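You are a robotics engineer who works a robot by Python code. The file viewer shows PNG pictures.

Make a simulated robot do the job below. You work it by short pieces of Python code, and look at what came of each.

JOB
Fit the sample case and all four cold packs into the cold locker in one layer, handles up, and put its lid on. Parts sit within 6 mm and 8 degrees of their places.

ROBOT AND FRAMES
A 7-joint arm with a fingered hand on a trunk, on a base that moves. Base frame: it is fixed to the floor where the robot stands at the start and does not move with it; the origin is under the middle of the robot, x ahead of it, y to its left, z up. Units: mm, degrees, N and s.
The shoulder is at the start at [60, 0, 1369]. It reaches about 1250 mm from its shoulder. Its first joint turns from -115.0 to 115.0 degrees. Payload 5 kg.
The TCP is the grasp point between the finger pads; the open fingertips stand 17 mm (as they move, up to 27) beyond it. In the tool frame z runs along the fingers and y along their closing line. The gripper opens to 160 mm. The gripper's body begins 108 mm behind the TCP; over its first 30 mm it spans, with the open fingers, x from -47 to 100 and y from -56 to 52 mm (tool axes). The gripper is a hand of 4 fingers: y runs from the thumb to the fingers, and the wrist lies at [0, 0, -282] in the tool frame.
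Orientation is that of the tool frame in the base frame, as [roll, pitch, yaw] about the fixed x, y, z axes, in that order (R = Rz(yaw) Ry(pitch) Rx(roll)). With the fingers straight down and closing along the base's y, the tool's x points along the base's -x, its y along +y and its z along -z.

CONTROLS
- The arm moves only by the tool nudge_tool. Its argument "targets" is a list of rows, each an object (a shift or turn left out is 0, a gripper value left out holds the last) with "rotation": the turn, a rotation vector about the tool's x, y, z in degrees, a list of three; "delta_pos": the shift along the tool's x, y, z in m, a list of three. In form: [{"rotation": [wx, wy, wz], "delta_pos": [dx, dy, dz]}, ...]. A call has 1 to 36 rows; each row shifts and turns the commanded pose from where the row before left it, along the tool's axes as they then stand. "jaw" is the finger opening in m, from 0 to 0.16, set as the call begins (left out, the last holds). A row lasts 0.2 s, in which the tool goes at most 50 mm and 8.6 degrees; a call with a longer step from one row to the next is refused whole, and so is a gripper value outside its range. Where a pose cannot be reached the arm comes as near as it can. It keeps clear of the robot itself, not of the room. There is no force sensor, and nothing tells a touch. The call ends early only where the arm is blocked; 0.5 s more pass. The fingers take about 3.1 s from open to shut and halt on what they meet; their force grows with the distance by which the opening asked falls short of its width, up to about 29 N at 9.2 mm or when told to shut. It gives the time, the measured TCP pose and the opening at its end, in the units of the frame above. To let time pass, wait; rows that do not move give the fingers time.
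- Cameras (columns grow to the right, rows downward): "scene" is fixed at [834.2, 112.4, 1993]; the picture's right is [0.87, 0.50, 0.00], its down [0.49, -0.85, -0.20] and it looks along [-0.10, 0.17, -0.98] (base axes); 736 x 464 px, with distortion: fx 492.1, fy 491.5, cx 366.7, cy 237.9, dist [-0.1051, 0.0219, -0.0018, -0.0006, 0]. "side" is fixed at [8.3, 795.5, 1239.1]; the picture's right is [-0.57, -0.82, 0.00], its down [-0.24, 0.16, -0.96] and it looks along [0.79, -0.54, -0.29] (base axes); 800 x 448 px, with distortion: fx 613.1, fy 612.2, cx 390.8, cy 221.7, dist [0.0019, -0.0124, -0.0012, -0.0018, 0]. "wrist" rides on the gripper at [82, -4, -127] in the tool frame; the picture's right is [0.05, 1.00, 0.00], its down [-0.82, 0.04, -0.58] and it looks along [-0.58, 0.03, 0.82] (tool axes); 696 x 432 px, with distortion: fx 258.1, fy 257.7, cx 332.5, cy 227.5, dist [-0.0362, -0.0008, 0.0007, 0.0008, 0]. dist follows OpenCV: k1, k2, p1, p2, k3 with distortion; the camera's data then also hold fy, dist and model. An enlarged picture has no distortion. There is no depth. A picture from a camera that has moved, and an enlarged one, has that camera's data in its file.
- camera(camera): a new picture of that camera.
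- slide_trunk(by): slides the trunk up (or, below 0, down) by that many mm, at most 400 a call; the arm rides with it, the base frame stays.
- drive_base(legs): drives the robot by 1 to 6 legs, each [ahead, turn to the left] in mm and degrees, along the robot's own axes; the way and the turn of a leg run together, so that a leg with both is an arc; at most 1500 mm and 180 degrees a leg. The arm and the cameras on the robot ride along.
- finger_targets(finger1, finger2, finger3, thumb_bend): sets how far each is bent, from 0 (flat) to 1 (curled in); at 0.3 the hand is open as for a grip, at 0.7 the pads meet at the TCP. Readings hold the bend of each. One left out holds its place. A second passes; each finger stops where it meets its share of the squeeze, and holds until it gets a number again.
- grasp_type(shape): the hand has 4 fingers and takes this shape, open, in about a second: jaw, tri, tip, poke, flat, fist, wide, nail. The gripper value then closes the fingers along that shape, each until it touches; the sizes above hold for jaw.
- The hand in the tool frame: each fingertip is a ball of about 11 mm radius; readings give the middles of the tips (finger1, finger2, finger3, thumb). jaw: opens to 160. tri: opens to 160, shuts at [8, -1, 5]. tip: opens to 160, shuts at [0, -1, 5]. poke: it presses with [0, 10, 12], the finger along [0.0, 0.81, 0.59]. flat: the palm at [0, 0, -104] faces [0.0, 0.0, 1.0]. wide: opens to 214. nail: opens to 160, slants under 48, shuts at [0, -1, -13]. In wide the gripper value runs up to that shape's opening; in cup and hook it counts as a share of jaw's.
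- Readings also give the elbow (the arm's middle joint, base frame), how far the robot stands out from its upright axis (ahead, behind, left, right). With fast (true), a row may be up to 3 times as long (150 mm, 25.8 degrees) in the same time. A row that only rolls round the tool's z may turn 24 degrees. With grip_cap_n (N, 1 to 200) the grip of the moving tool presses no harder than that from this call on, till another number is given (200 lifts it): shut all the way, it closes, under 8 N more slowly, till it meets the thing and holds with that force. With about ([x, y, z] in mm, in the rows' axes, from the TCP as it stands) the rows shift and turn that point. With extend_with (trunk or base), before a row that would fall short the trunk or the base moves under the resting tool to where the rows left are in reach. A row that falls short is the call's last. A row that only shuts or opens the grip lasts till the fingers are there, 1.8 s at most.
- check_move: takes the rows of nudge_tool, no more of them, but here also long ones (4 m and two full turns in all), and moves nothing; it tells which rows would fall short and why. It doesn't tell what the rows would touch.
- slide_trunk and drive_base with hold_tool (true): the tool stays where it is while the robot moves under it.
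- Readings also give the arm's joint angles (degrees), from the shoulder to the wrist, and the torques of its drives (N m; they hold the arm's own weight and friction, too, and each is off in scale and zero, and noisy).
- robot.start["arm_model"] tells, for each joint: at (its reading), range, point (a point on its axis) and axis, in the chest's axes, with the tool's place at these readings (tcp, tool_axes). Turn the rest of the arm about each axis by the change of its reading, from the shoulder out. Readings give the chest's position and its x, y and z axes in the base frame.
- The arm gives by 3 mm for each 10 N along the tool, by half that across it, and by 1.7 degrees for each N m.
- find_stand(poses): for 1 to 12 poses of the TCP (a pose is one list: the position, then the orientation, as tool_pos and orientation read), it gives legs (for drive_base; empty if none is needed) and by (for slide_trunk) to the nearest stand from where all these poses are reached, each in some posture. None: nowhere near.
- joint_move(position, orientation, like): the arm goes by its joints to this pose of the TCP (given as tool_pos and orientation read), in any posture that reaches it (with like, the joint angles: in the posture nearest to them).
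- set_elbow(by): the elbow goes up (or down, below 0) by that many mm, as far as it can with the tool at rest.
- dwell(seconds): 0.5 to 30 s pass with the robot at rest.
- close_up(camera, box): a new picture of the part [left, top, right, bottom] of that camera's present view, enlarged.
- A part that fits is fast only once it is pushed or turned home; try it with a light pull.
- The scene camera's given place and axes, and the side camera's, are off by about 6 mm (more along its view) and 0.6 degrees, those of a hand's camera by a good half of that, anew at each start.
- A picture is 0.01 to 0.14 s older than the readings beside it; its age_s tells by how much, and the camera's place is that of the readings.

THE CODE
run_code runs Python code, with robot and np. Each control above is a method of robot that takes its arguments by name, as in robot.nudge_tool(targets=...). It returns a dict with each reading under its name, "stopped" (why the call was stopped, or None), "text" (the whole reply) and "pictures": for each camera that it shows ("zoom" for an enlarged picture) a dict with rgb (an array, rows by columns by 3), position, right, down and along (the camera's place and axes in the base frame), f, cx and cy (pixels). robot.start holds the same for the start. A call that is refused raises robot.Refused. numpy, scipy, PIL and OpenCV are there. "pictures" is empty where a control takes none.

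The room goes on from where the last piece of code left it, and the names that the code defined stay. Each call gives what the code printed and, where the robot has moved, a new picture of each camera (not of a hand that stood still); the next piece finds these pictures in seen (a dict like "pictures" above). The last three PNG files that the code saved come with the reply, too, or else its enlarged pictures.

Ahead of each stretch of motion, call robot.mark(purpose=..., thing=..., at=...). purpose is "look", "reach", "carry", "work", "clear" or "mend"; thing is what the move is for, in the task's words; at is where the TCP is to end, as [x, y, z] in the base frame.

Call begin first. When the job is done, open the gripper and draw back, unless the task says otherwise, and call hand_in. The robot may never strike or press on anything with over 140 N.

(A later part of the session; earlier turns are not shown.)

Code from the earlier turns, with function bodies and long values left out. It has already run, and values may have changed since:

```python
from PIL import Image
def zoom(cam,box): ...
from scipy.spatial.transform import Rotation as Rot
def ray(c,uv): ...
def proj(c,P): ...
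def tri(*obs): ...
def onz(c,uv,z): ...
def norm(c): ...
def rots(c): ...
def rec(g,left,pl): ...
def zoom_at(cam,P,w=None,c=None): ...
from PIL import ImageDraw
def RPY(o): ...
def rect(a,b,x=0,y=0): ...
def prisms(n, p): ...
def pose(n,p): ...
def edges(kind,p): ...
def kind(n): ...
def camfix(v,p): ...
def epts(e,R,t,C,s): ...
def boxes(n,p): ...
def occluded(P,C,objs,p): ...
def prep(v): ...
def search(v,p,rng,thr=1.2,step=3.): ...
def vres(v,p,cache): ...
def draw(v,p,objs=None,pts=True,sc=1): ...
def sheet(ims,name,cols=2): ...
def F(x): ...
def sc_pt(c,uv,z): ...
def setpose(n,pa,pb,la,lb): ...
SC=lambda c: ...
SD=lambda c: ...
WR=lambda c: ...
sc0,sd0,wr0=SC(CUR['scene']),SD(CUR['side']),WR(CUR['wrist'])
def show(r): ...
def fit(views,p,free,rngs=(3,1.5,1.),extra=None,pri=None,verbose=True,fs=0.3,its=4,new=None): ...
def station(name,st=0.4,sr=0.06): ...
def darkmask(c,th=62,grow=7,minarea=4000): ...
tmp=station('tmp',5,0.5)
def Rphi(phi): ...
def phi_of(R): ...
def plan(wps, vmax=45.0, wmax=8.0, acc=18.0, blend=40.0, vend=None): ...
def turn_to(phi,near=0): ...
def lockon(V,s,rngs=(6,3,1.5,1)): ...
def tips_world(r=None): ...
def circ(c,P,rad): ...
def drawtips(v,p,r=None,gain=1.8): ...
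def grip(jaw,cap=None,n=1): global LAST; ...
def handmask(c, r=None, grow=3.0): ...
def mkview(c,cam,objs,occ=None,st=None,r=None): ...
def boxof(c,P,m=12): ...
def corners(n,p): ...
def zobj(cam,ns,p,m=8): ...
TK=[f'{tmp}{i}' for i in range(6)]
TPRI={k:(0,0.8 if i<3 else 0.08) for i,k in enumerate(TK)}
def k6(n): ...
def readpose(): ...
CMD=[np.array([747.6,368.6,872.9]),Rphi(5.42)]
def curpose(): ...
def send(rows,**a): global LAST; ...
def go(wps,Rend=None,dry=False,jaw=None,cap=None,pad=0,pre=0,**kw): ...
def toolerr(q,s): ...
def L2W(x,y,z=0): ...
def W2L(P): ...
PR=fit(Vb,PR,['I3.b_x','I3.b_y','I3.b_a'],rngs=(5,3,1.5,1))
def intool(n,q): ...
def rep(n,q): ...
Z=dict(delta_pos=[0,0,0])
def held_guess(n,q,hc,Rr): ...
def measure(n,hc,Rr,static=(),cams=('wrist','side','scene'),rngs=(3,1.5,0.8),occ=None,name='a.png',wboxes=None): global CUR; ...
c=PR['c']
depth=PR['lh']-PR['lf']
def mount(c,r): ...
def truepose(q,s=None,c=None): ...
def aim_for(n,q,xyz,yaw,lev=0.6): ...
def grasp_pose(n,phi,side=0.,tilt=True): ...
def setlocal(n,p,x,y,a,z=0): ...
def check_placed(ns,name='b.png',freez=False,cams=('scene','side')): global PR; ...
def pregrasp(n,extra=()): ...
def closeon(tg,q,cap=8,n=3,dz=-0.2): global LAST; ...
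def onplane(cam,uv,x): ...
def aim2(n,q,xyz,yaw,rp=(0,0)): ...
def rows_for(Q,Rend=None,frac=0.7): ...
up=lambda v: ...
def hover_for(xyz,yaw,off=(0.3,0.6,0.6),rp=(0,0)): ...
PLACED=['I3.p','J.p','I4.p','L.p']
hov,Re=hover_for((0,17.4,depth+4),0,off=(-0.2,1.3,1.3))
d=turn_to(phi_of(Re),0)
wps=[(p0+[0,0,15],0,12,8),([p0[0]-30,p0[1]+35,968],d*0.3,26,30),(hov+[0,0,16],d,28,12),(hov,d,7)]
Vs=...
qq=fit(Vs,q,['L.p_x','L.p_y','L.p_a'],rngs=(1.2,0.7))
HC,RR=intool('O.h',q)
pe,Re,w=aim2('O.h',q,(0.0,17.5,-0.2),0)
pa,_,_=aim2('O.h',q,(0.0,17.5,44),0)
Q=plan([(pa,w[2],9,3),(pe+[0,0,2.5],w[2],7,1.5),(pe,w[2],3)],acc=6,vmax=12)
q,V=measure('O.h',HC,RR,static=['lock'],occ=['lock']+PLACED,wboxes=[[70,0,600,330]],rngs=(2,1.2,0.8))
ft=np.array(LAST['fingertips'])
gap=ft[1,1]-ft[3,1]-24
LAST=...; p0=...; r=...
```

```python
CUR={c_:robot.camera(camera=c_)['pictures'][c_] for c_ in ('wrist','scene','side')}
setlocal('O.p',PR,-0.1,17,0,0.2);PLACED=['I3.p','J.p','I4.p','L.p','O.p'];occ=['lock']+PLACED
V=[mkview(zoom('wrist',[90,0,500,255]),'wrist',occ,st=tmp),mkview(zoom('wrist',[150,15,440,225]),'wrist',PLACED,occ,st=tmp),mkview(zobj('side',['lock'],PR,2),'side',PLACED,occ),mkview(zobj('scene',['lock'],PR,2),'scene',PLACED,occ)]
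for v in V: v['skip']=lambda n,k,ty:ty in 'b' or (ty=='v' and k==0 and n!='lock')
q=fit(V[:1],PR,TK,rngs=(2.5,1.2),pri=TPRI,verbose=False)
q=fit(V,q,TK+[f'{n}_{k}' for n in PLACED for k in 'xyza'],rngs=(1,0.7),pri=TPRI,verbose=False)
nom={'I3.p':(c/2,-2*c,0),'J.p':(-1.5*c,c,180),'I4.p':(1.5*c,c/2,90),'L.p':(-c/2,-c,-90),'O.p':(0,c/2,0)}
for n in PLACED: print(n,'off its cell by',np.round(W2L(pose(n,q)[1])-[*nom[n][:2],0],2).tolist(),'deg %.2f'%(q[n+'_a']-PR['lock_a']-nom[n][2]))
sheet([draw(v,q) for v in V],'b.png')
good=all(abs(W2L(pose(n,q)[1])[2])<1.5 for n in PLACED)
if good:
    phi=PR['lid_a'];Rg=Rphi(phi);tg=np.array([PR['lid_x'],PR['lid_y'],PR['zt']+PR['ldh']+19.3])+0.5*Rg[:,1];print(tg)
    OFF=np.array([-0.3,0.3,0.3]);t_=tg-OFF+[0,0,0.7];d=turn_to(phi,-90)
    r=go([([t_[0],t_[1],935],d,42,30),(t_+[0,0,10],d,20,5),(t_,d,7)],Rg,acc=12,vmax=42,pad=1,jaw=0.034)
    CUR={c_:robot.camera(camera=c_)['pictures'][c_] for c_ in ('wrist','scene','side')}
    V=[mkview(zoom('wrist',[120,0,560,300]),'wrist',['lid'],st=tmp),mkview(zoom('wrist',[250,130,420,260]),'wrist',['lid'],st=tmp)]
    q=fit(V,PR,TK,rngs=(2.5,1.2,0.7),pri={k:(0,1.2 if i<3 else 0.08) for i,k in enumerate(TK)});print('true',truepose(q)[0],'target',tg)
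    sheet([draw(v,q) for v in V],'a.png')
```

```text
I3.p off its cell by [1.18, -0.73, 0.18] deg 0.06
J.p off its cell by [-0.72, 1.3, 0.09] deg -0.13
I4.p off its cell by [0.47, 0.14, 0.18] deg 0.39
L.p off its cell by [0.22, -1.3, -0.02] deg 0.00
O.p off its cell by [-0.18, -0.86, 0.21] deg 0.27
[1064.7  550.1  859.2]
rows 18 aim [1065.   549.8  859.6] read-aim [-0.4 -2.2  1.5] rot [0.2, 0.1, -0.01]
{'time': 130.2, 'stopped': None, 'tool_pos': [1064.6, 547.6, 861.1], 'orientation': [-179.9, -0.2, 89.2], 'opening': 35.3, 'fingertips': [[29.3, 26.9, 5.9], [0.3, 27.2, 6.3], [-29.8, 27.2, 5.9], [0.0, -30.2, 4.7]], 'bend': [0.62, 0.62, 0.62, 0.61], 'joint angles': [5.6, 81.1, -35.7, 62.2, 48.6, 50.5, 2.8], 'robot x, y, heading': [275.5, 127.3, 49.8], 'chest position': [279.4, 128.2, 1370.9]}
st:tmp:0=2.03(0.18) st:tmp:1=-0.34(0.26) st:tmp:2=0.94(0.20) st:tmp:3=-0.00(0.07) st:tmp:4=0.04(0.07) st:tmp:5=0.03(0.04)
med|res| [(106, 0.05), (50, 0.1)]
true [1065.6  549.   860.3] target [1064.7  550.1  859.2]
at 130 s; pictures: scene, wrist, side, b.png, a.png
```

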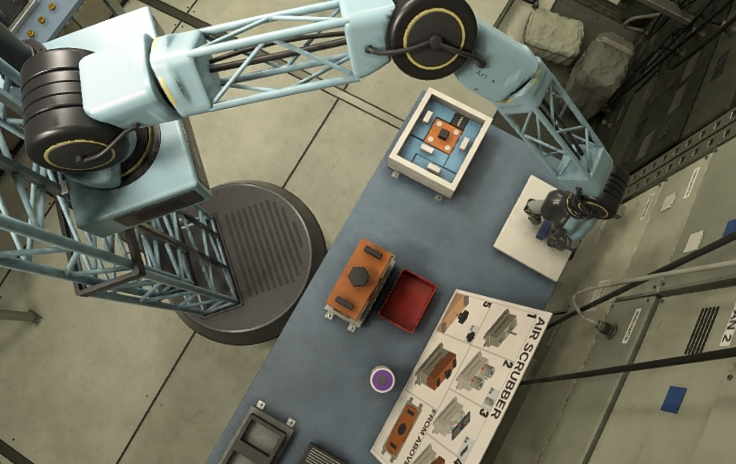

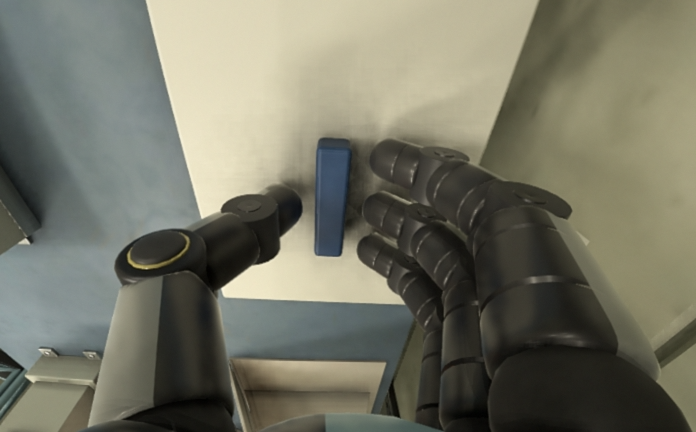

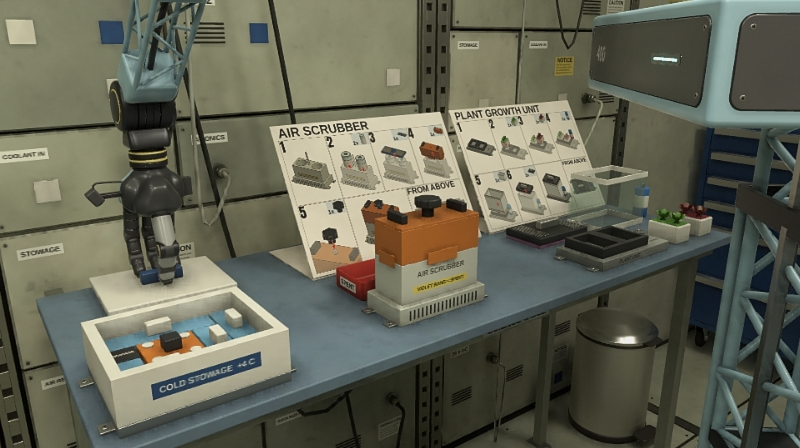

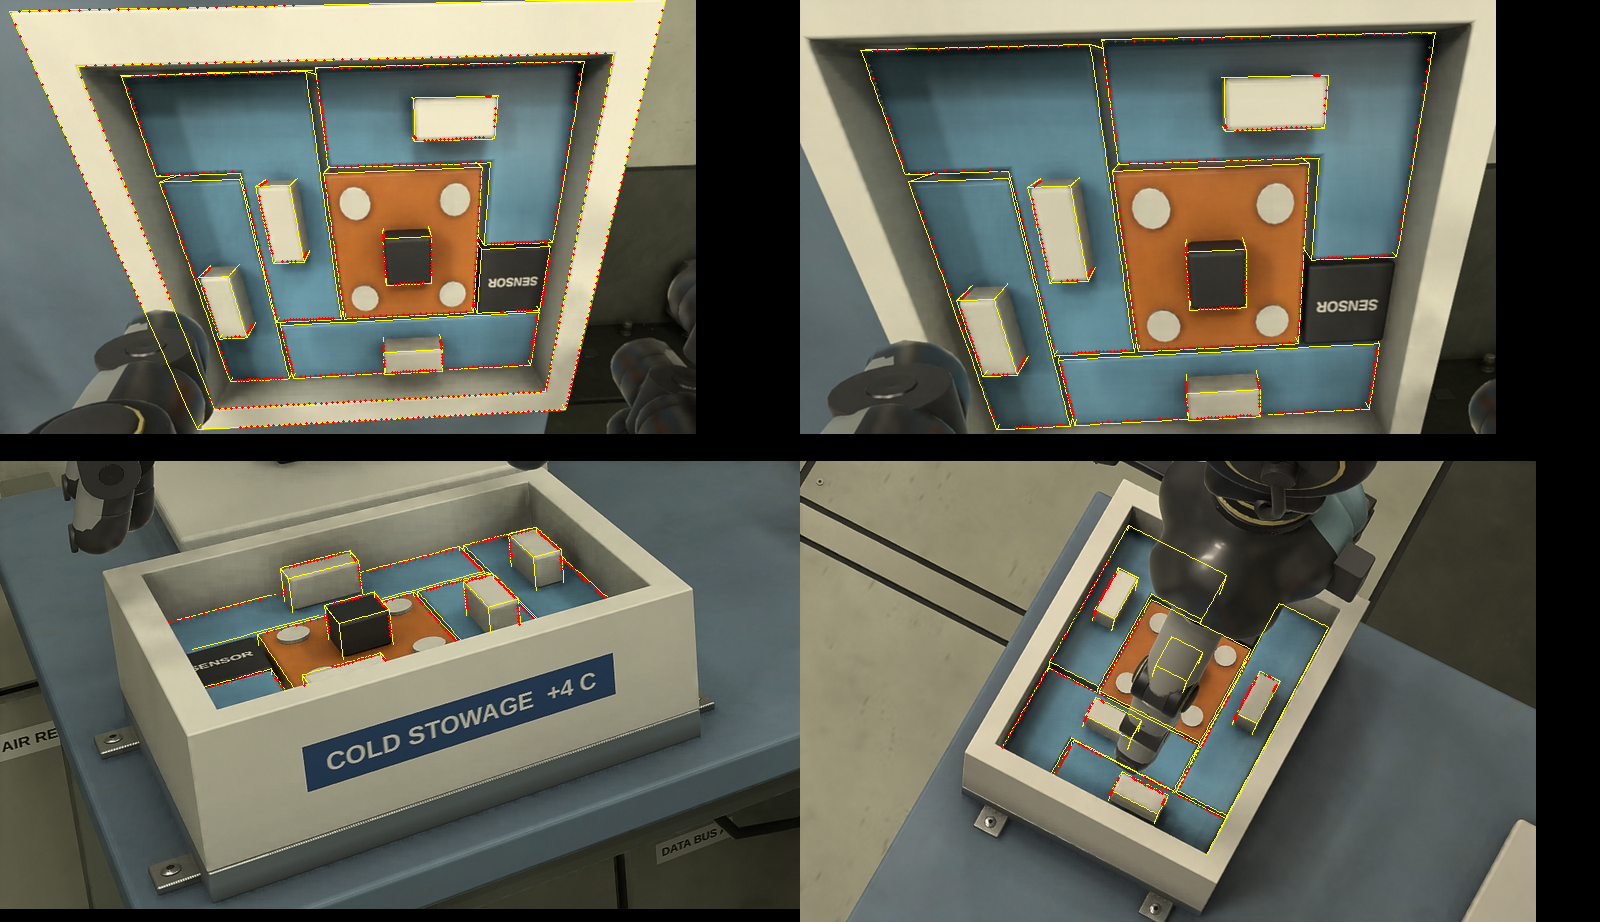

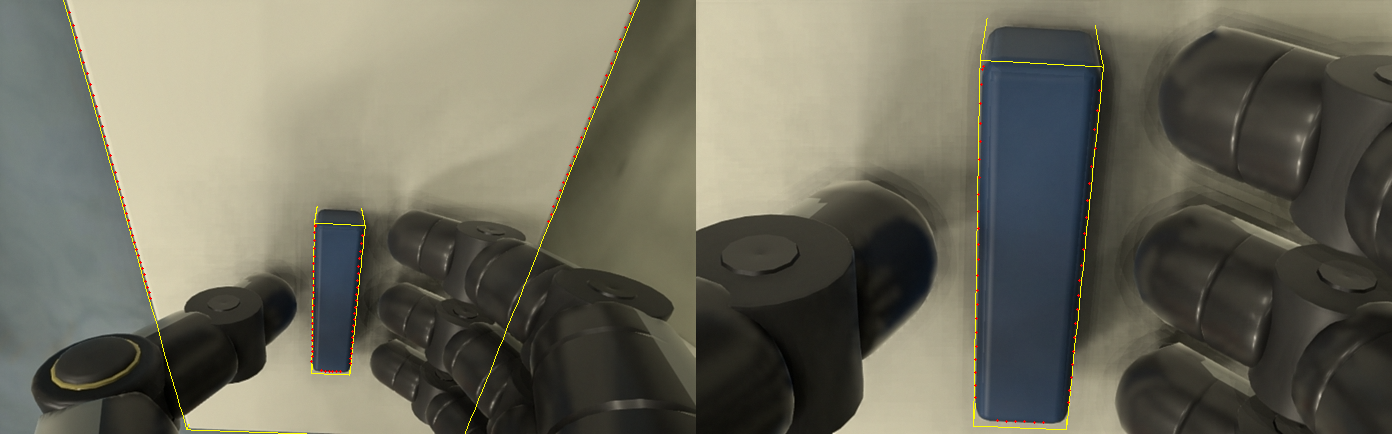

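```python
dv=tg+[0,0,0.2]-truepose(q)[0];print(dv)
r=send([up(dv)]+[Z]*4,jaw=0.0,grip_cap_n=14);show(r)
HC,RR=intool('lid',q);HC=HC-CMD[1].T@dv
robot.mark(purpose='carry',thing='lid',at=L2W(0,0,depth+11+19.5).round(1).tolist())
if 10<r['opening']<19:
    r=go([(CMD[0]+[0,0,14],0,6)],acc=6,pad=1)
    q,V=measure('lid.h',HC,RR,static=[],occ=['lock'],cams=('wrist','side','scene'),rngs=(4,2,1,0.7))
```

```text
[-0.9  1.1 -0.9]
{'time': 131.6, 'stopped': None, 'tool_pos': [1064.7, 551.2, 859.8], 'orientation': [-179.9, -0.2, 89.2], 'opening': 15.9, 'fingertips': [[29.5, 17.3, 6.4], [0.7, 16.3, 7.0], [-30.0, 17.2, 5.8], [0.2, -22.1, 4.5]], 'bend': [0.67, 0.67, 0.67, 0.65], 'joint angles': [5.5, 81.0, -35.7, 62.4, 48.6, 50.3, 2.7], 'robot x, y, heading': [275.5, 127.4, 49.8], 'chest position': [279.6, 128.2, 1370.8]}
rows 5 aim [1064.1  550.9  872.7] read-aim [-0.3 -1.9  1.8] rot [0.2, 0.1, -0.01]
{'time': 132.7, 'stopped': None, 'tool_pos': [1063.8, 549.0, 874.5], 'orientation': [-179.9, -0.2, 89.2], 'opening': 13.8, 'fingertips': [[29.6, 16.4, 5.6], [-0.1, 16.0, 5.4], [-30.0, 15.7, 6.2], [0.2, -21.4, 4.0]], 'bend': [0.68, 0.67, 0.67, 0.66], 'joint angles': [5.3, 79.7, -35.8, 63.3, 48.1, 50.8, 2.7], 'robot x, y, heading': [275.5, 127.3, 49.8], 'chest position': [279.5, 128.3, 1370.8]}
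st:tmp:0=0.63(0.23) st:tmp:1=-0.44(0.29) st:tmp:2=-0.59(0.24) st:tmp:3=0.04(0.06) st:tmp:4=0.04(0.07) st:tmp:5=0.05(0.06) lid.h_x=1062.31(0.09) lid.h_y=550.39(0.06) lid.h_z=835.87(0.08) lid.h_r=0.32(0.04) lid.h_p=0.92(0.05) lid.h_a=-0.86(0.05)
med|res| [(121, 0.05), (223, 0.09), (169, 0.11)]
tool true [1064.93, 550.28, 874.34] minus CMD [0.8, -0.64, 1.65] rot [0.17, 0.04, 0.03]
handle top in tool [-0.17, -1.82, -12.02] piece up in tool [-0.15, 0.87] yaw -0.11
at 133 s; pictures: scene, wrist, side, a.png
```

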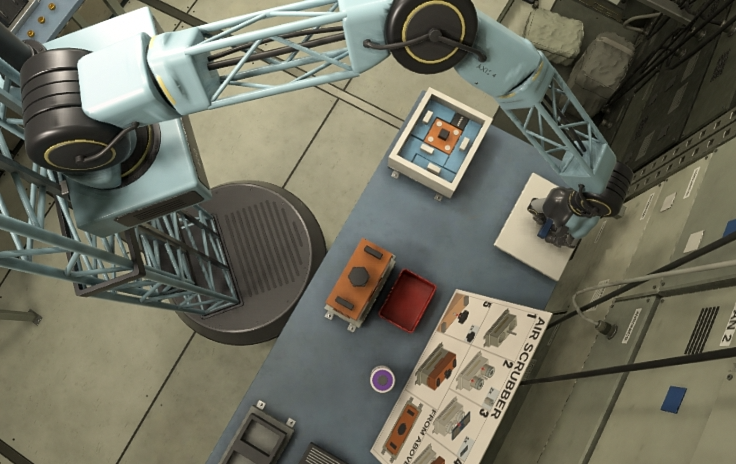

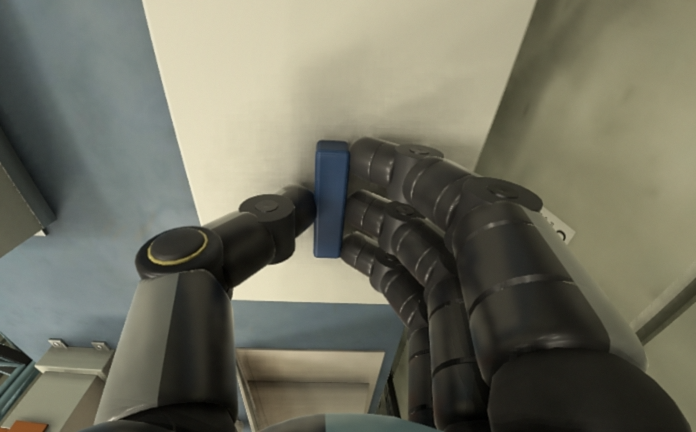

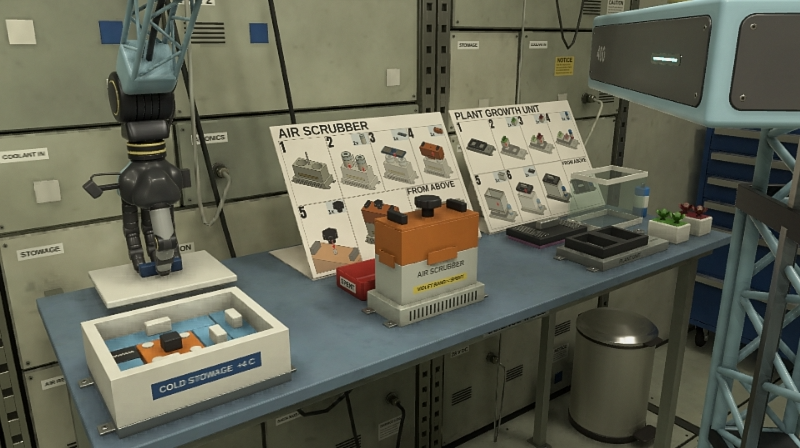

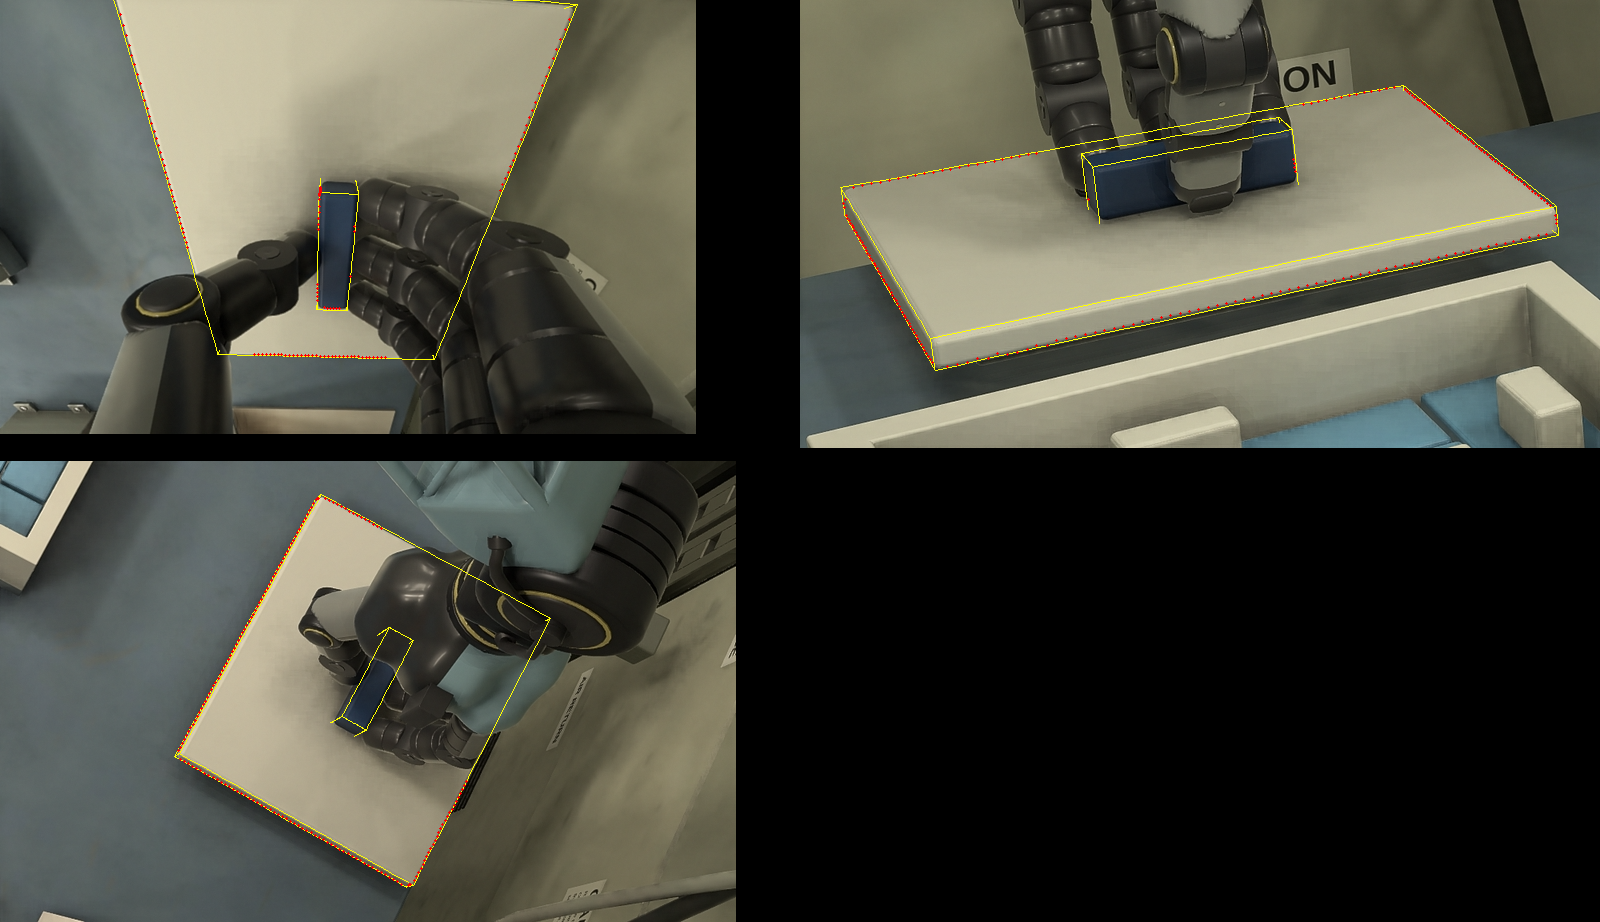

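```python
HC,RR=intool('lid.h',q)
hov,Re=hover_for((0,0,depth+7),0,off=(0.,1.0,1.0));print(hov,Rot.from_matrix(Re).as_euler('xyz',degrees=True))
d=turn_to(phi_of(Re),0);p0=CMD[0].copy()
wps=[(p0+[0,0,15],0,14,8),([p0[0]-70,p0[1]+12,958],d*0.3,30,35),(hov+[0,0,16],d,32,14),(hov,d,7)]
r=go(wps,Re,acc=7,vmax=32,wmax=6,pad=1)
q,V=measure('lid.h',HC,RR,static=['lock'],cams=('wrist','side','scene'),rngs=(3,1.5,0.7))
print('in locker',np.round(W2L(pose('lid.h',q)[1]),2),'rim',depth)
```

```text
[746.5 605.1 939.3] [179.1   0.2  90.5]
rows 18 aim [746.5 605.1 939.3] read-aim [-0.7 -0.7  2.3] rot [0.25, 0.17, -0.24]
{'time': 136.4, 'stopped': None, 'tool_pos': [745.8, 604.4, 941.6], 'orientation': [179.3, -0.1, 90.3], 'opening': 13.8, 'fingertips': [[29.6, 16.4, 5.6], [-0.1, 16.0, 5.4], [-30.0, 15.7, 6.2], [0.2, -21.4, 4.0]], 'bend': [0.68, 0.67, 0.67, 0.66], 'joint angles': [-18.6, 56.7, -28.7, 110.0, 56.7, 28.1, -1.8], 'robot x, y, heading': [275.5, 127.3, 49.8], 'chest position': [278.9, 128.8, 1373.2]}
st:tmp:0=2.07(0.22) st:tmp:1=-0.03(0.29) st:tmp:2=-0.22(0.24) st:tmp:3=-0.01(0.06) st:tmp:4=0.10(0.07) st:tmp:5=0.07(0.06) lid.h_x=744.09(0.05) lid.h_y=605.93(0.07) lid.h_z=903.50(0.08) lid.h_r=0.21(0.04) lid.h_p=0.29(0.05) lid.h_a=0.22(0.04)
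med|res| [(122, 0.06), (219, 0.06), (175, 0.15)]
tool true [746.35, 605.57, 941.85] minus CMD [-0.15, 0.49, 2.53] rot [0.25, 0.12, -0.17]
handle top in tool [0.21, -1.84, -12.17] piece up in tool [-0.11, 1.04] yaw -0.16
in locker [-0.4  0.  67.8] rim 59.10508062499002
at 136 s; pictures: scene, wrist, side, a.png
```

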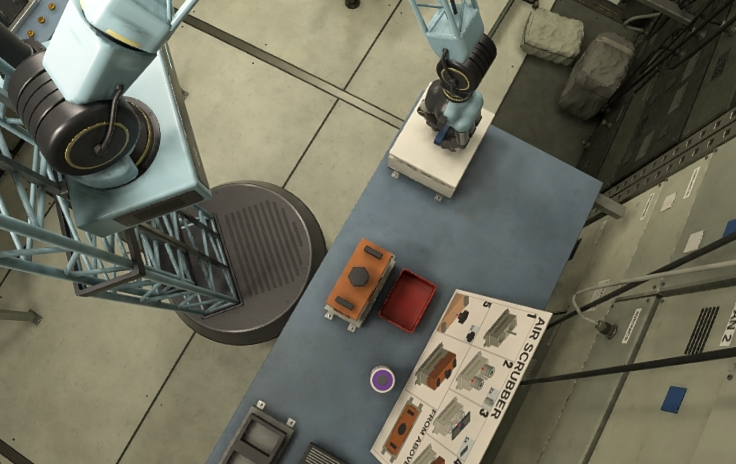

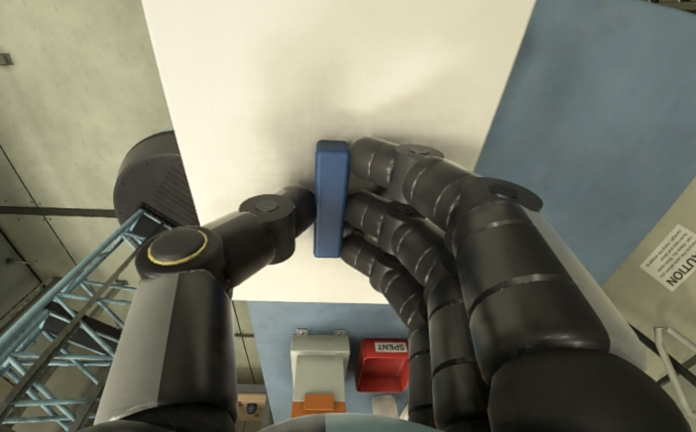

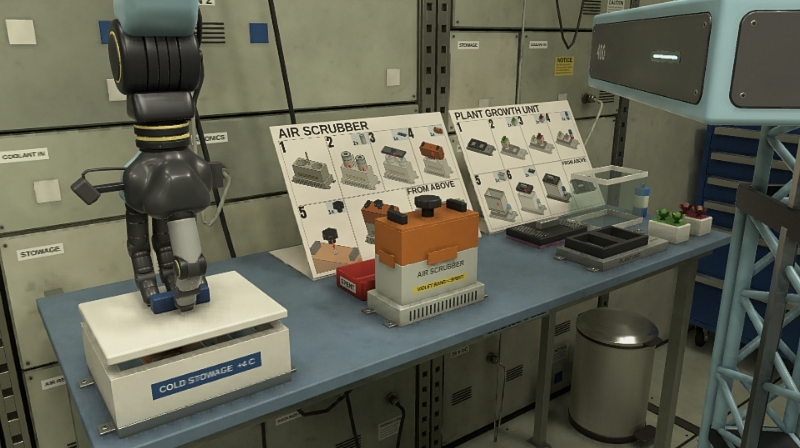

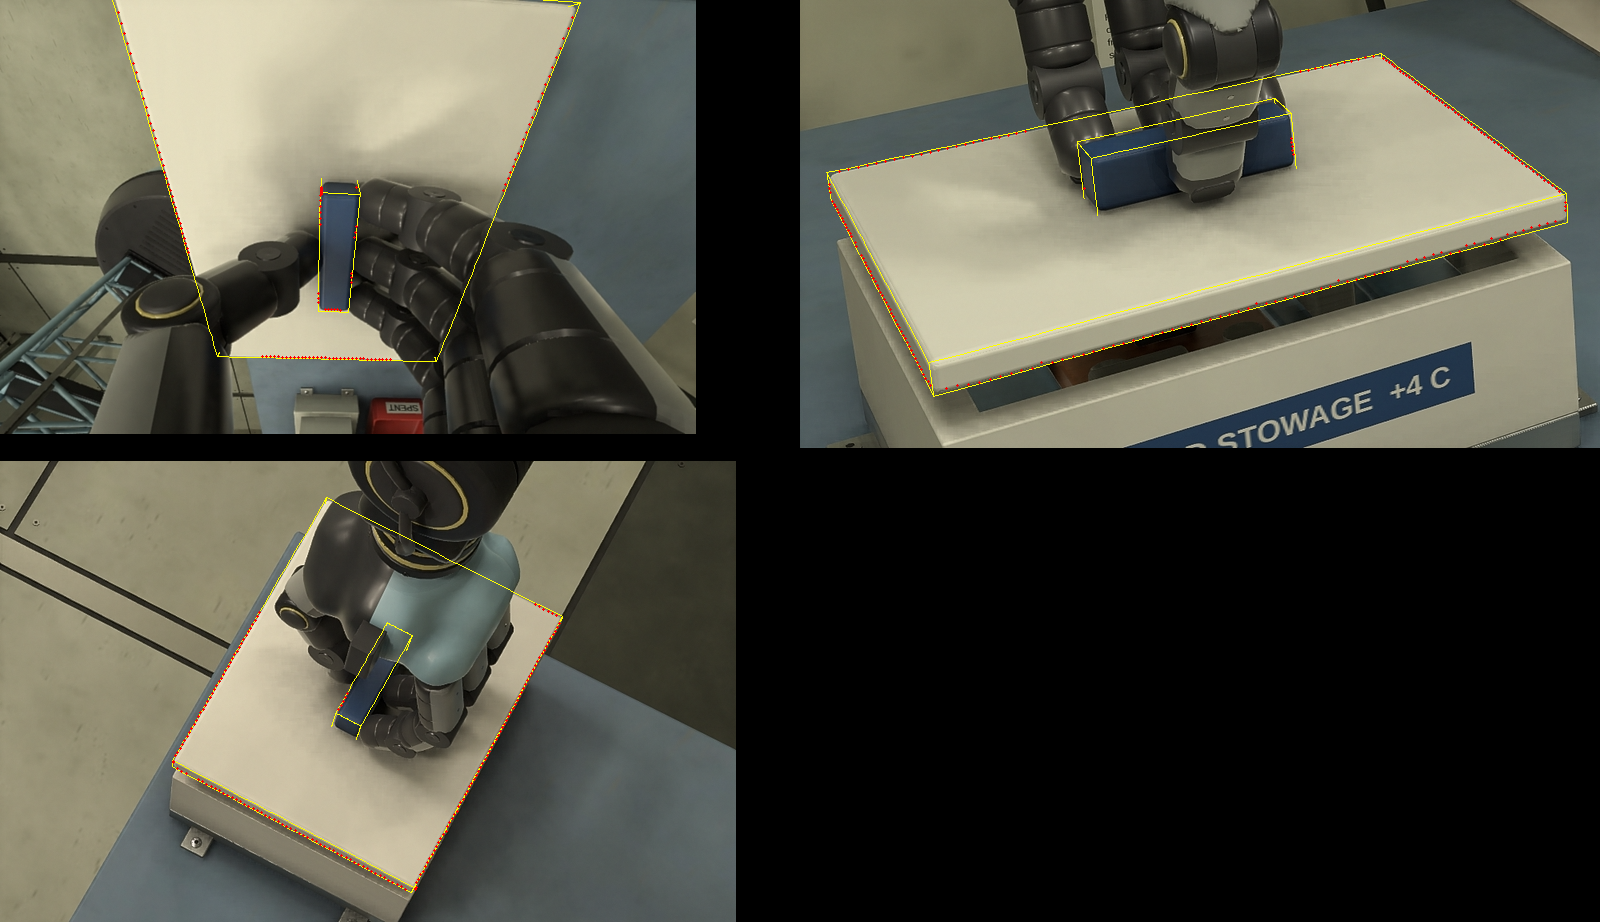

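```python
HC,RR=intool('lid.h',q)
pe,Re,w=aim2('lid.h',q,(0.0,0.2,51.5),0);print(pe,w)
pa,_,_=aim2('lid.h',q,(0.0,0.2,62),0)
Q=plan([(pa,w[2],4,1),(pe,w[2],3)],acc=4,vmax=6)
r=send(rows_for(Q,Re,0.3)+[Z]);show(r);print(r['joint torques'])
q,V=measure('lid.h',HC,RR,static=[],occ=['lock'],cams=('wrist','side','scene'),rngs=(2,1,0.7))
print('in locker',np.round(W2L(pose('lid.h',q)[1]),2),'rim',depth)
z=zoom('side',[70,300,310,410]);Image.fromarray(z['rgb']).save('b.png')
```

```text
[746.7 605.4 923.1] [-0.2 -0.3  0.2]
{'time': 138.1, 'stopped': None, 'tool_pos': [746.2, 604.9, 925.1], 'orientation': [178.7, 0.1, 90.8], 'opening': 13.7, 'fingertips': [[30.1, 14.7, 6.2], [-0.1, 16.0, 5.4], [-30.3, 15.0, 5.9], [0.2, -21.4, 4.0]], 'bend': [0.68, 0.67, 0.68, 0.66], 'joint angles': [-18.6, 58.2, -28.2, 109.5, 58.4, 26.8, -3.4], 'robot x, y, heading': [275.5, 127.3, 49.8], 'chest position': [277.7, 128.6, 1373.1]}
[1.04, -37.83, -7.25, -5.03, 0.37, -0.61, -0.1]
st:tmp:0=0.44(0.24) st:tmp:1=-0.05(0.30) st:tmp:2=0.69(0.25) st:tmp:3=-0.05(0.06) st:tmp:4=0.09(0.07) st:tmp:5=0.10(0.06) lid.h_x=744.24(0.07) lid.h_y=605.48(0.07) lid.h_z=888.76(0.08) lid.h_r=-0.02(0.05) lid.h_p=-0.32(0.06) lid.h_a=0.60(0.05)
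med|res| [(121, 0.1), (221, 0.14), (176, 0.14)]
tool true [746.25, 605.43, 926.72] minus CMD [-0.49, 0.02, 3.67] rot [0.23, -0.33, 0.12]
handle top in tool [0.07, -1.95, -12.58] piece up in tool [-0.12, 1.18] yaw -0.28
in locker [-0.3 -0.4 53. ] rim 59.10508062499002
at 138 s; pictures: scene, wrist, side, a.png, b.png
```

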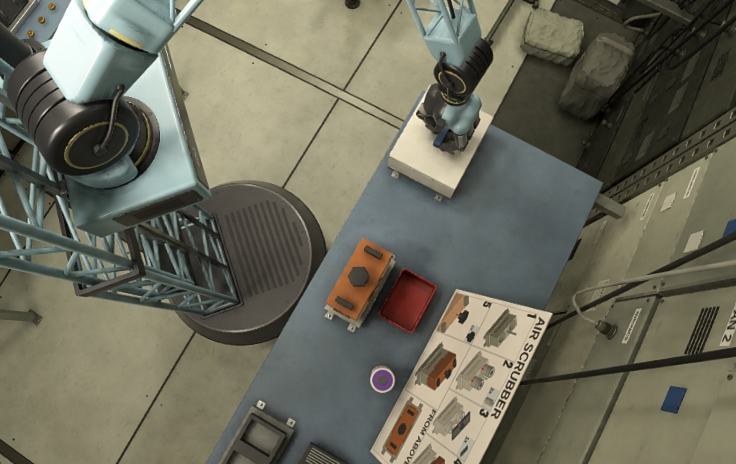

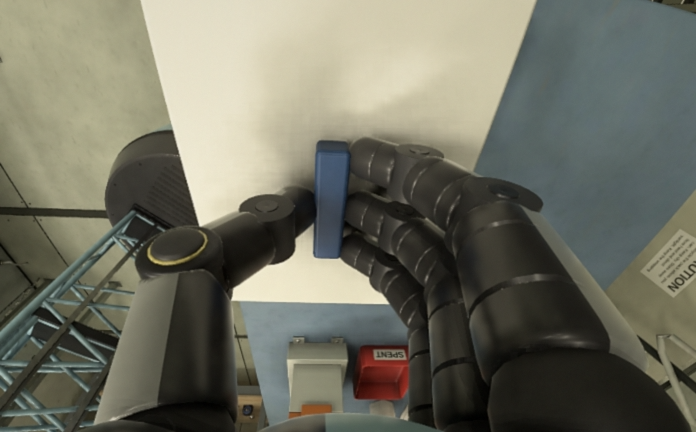

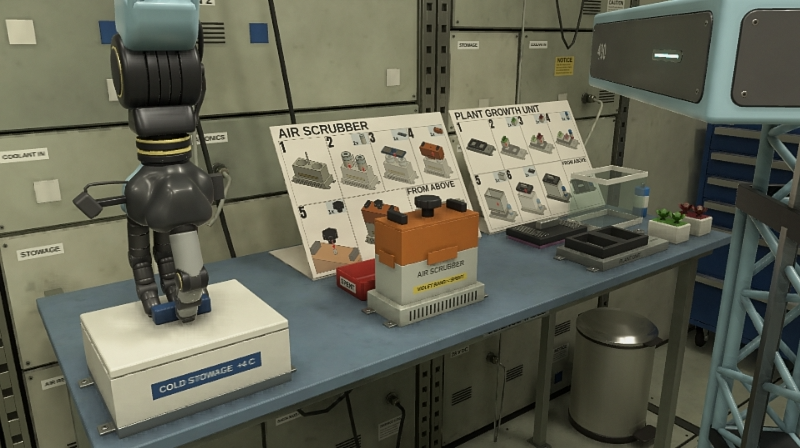

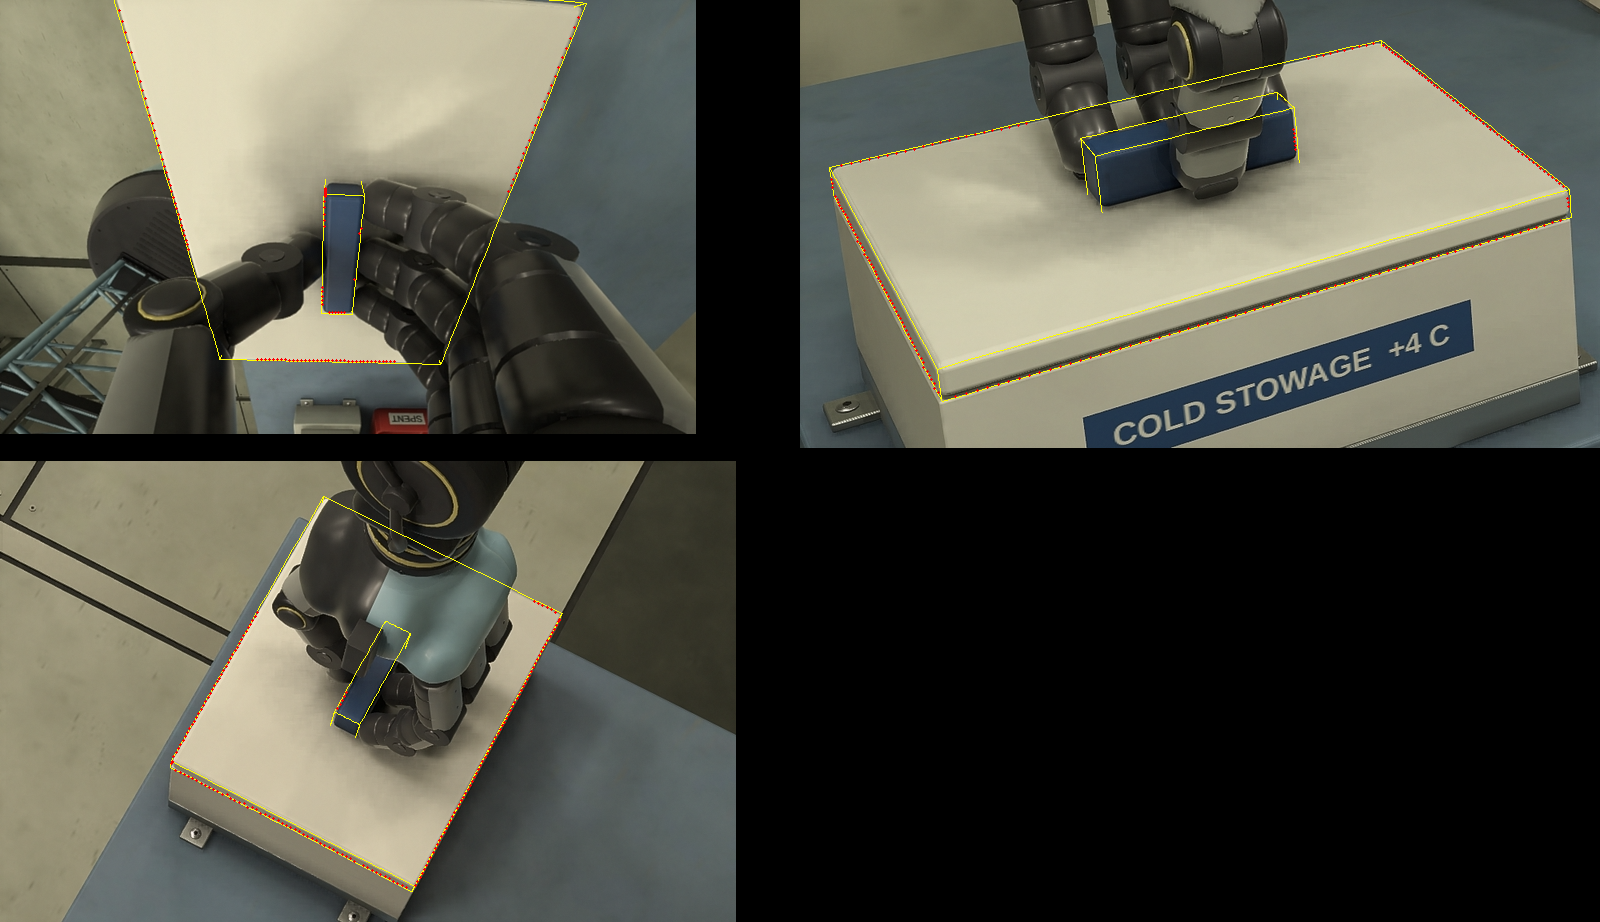

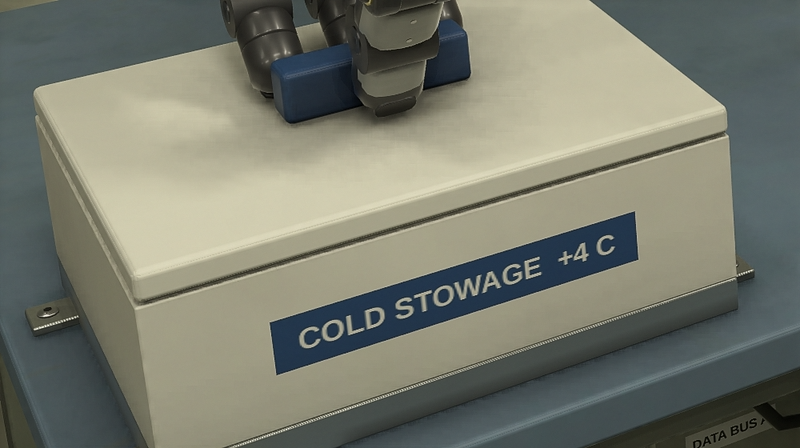

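```python
HC,RR=intool('lid.h',q)
robot.mark(purpose='work',thing='lid',at=(CMD[0]+[0,0,-4]).round(1).tolist())
r=send([dict(up([0.1,0.1,-2.0]),rotation=[0.15,0,0]),dict(up([0.1,0.1,-2.0]),rotation=[0.15,0,0]),Z]);show(r);print(r['joint torques'])
q,V=measure('lid.h',HC,RR,static=[],occ=['lock'],cams=('wrist','side','scene'),rngs=(2,1,0.7))
print('in locker',np.round(W2L(pose('lid.h',q)[1]),2),'rim',depth)
z=zoom('side',[70,300,310,410]);Image.fromarray(z['rgb']).save('b.png')
```

```text
{'time': 138.8, 'stopped': None, 'tool_pos': [746.0, 605.0, 925.5], 'orientation': [179.1, 0.4, 90.7], 'opening': 14.2, 'fingertips': [[30.1, 14.7, 6.2], [-0.4, 14.8, 5.9], [-30.3, 15.0, 5.9], [0.2, -21.4, 4.0]], 'bend': [0.68, 0.68, 0.68, 0.66], 'joint angles': [-18.6, 58.5, -28.4, 109.1, 58.0, 27.5, -3.0], 'robot x, y, heading': [275.5, 127.3, 49.8], 'chest position': [277.4, 128.3, 1373.3]}
[1.16, -33.24, -4.21, -3.74, 0.32, -0.25, 0.0]
st:tmp:0=0.57(0.23) st:tmp:1=-0.49(0.30) st:tmp:2=0.64(0.26) st:tmp:3=-0.03(0.06) st:tmp:4=0.09(0.07) st:tmp:5=0.08(0.06) lid.h_x=744.26(0.07) lid.h_y=605.47(0.07) lid.h_z=888.71(0.08) lid.h_r=-0.01(0.05) lid.h_p=-0.33(0.06) lid.h_a=0.58(0.05)
med|res| [(118, 0.1), (221, 0.13), (175, 0.13)]
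tool true [746.45, 605.04, 925.76] minus CMD [-0.47, -0.57, 6.71] rot [0.16, -0.28, 0.04]
handle top in tool [0.43, -2.21, -13.49] piece up in tool [-0.2, 0.81] yaw -0.22
in locker [-0.2 -0.4 53. ] rim 59.10508062499002
at 139 s; pictures: scene, wrist, side, a.png, b.png
```

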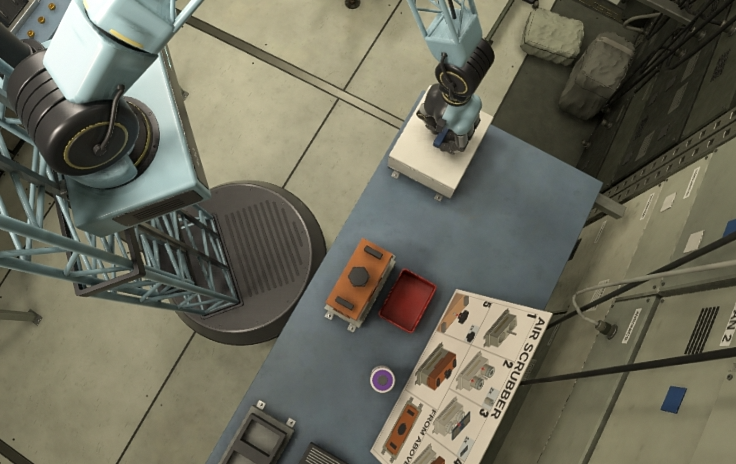

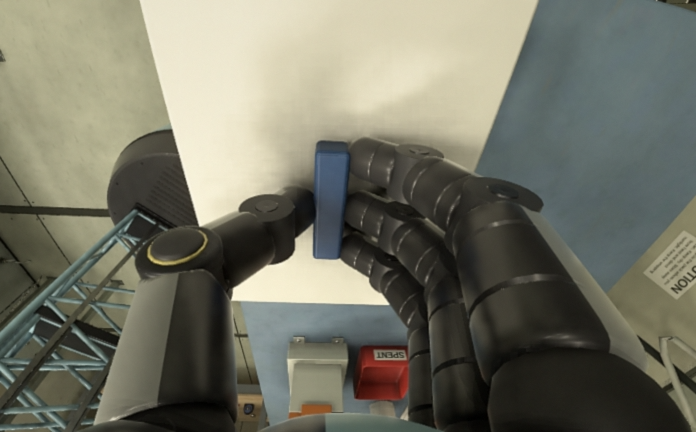

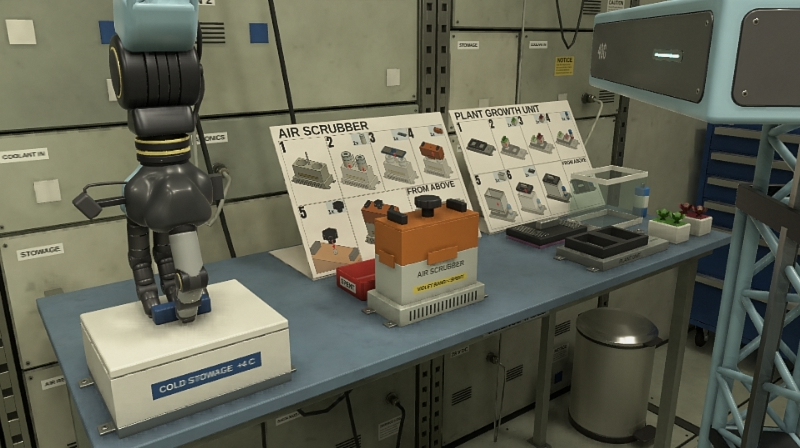

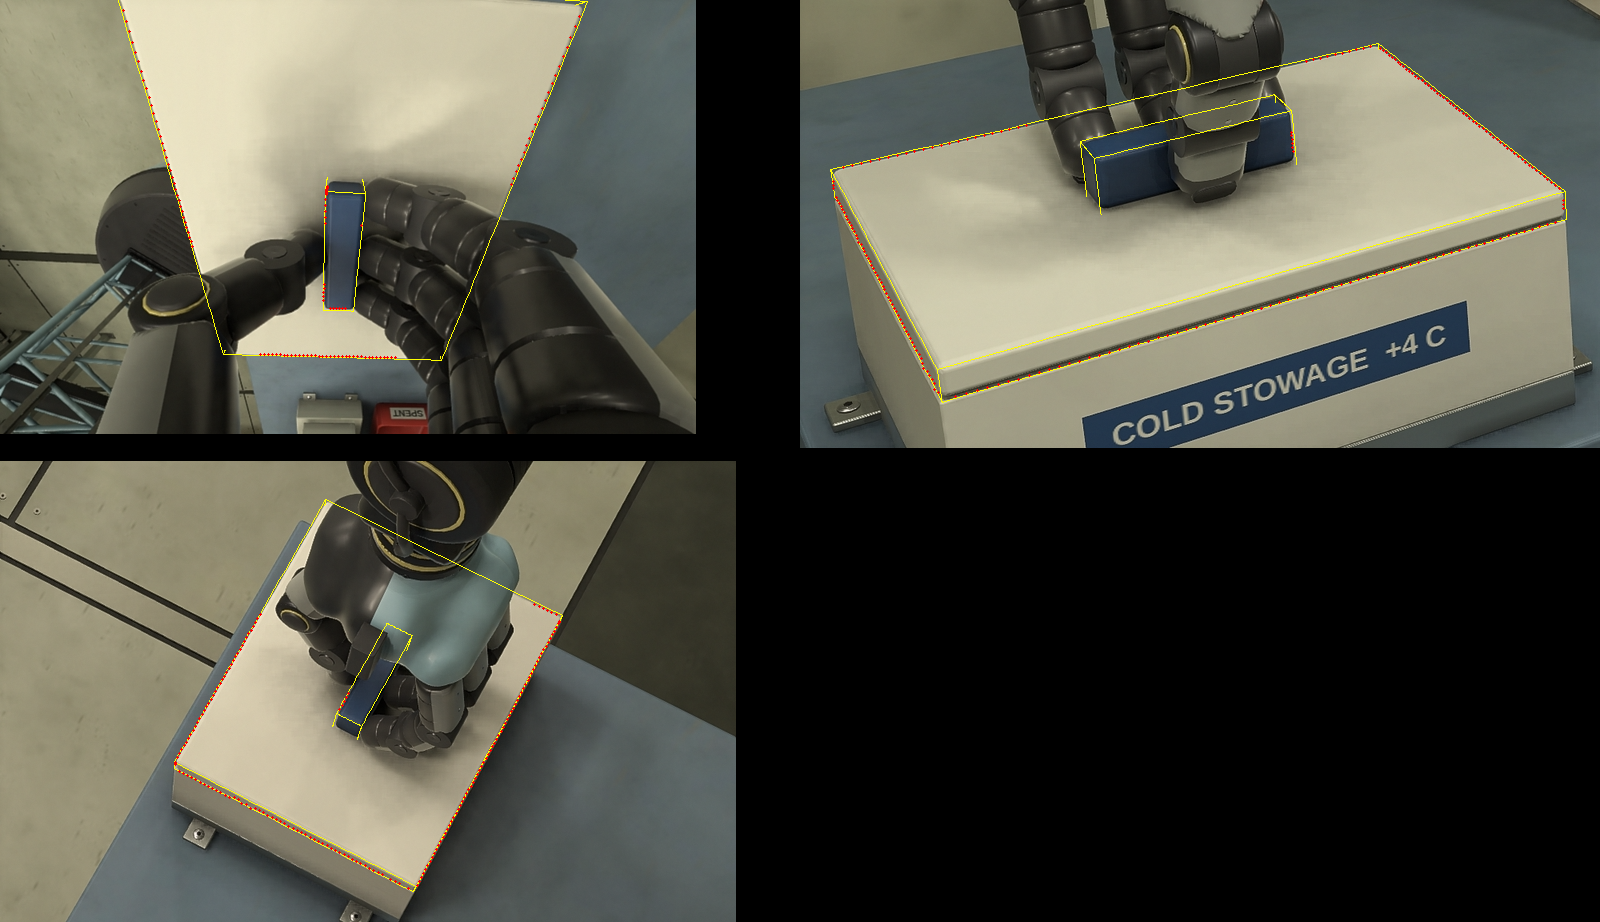

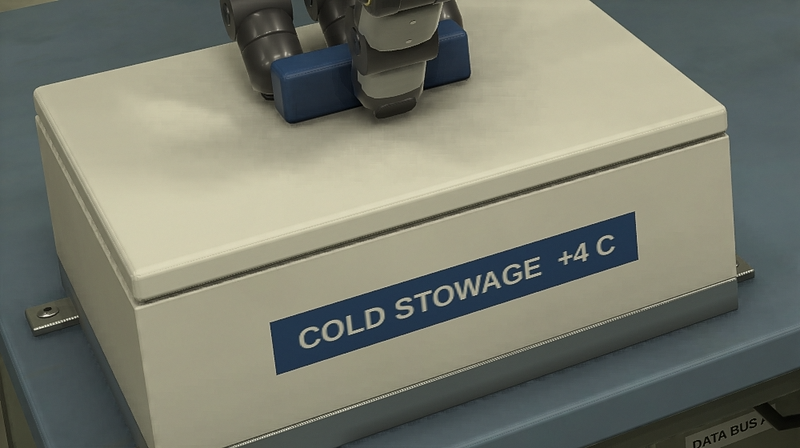

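```python
zs=[zoom('side',[265,312,310,338]),zoom('side',[62,310,107,336]),zoom('side',[88,362,133,388])]
ims=[]
for z in zs:
    v=dict(c=z,cam='side',objs=['lock'],occ=[]);c_=camfix(v,PR);im=Image.fromarray(z['rgb']);dd=ImageDraw.Draw(im)
    a,b=PR['lix']/2+PR['lw'],PR['liy']/2+PR['lw']
    for sx,sy in((-1,-1),(-1,1),(1,1)):
        for h_,col in((0,(255,0,0)),(12,(0,255,0))):
            u=proj(c_,L2W(sx*a,sy*b,depth+h_))[0];dd.ellipse([u[0]-3,u[1]-3,u[0]+3,u[1]+3],fill=col)
    ims.append(im)
sheet(ims,'a.png')
```

```text
at 139 s; pictures: a.png
```

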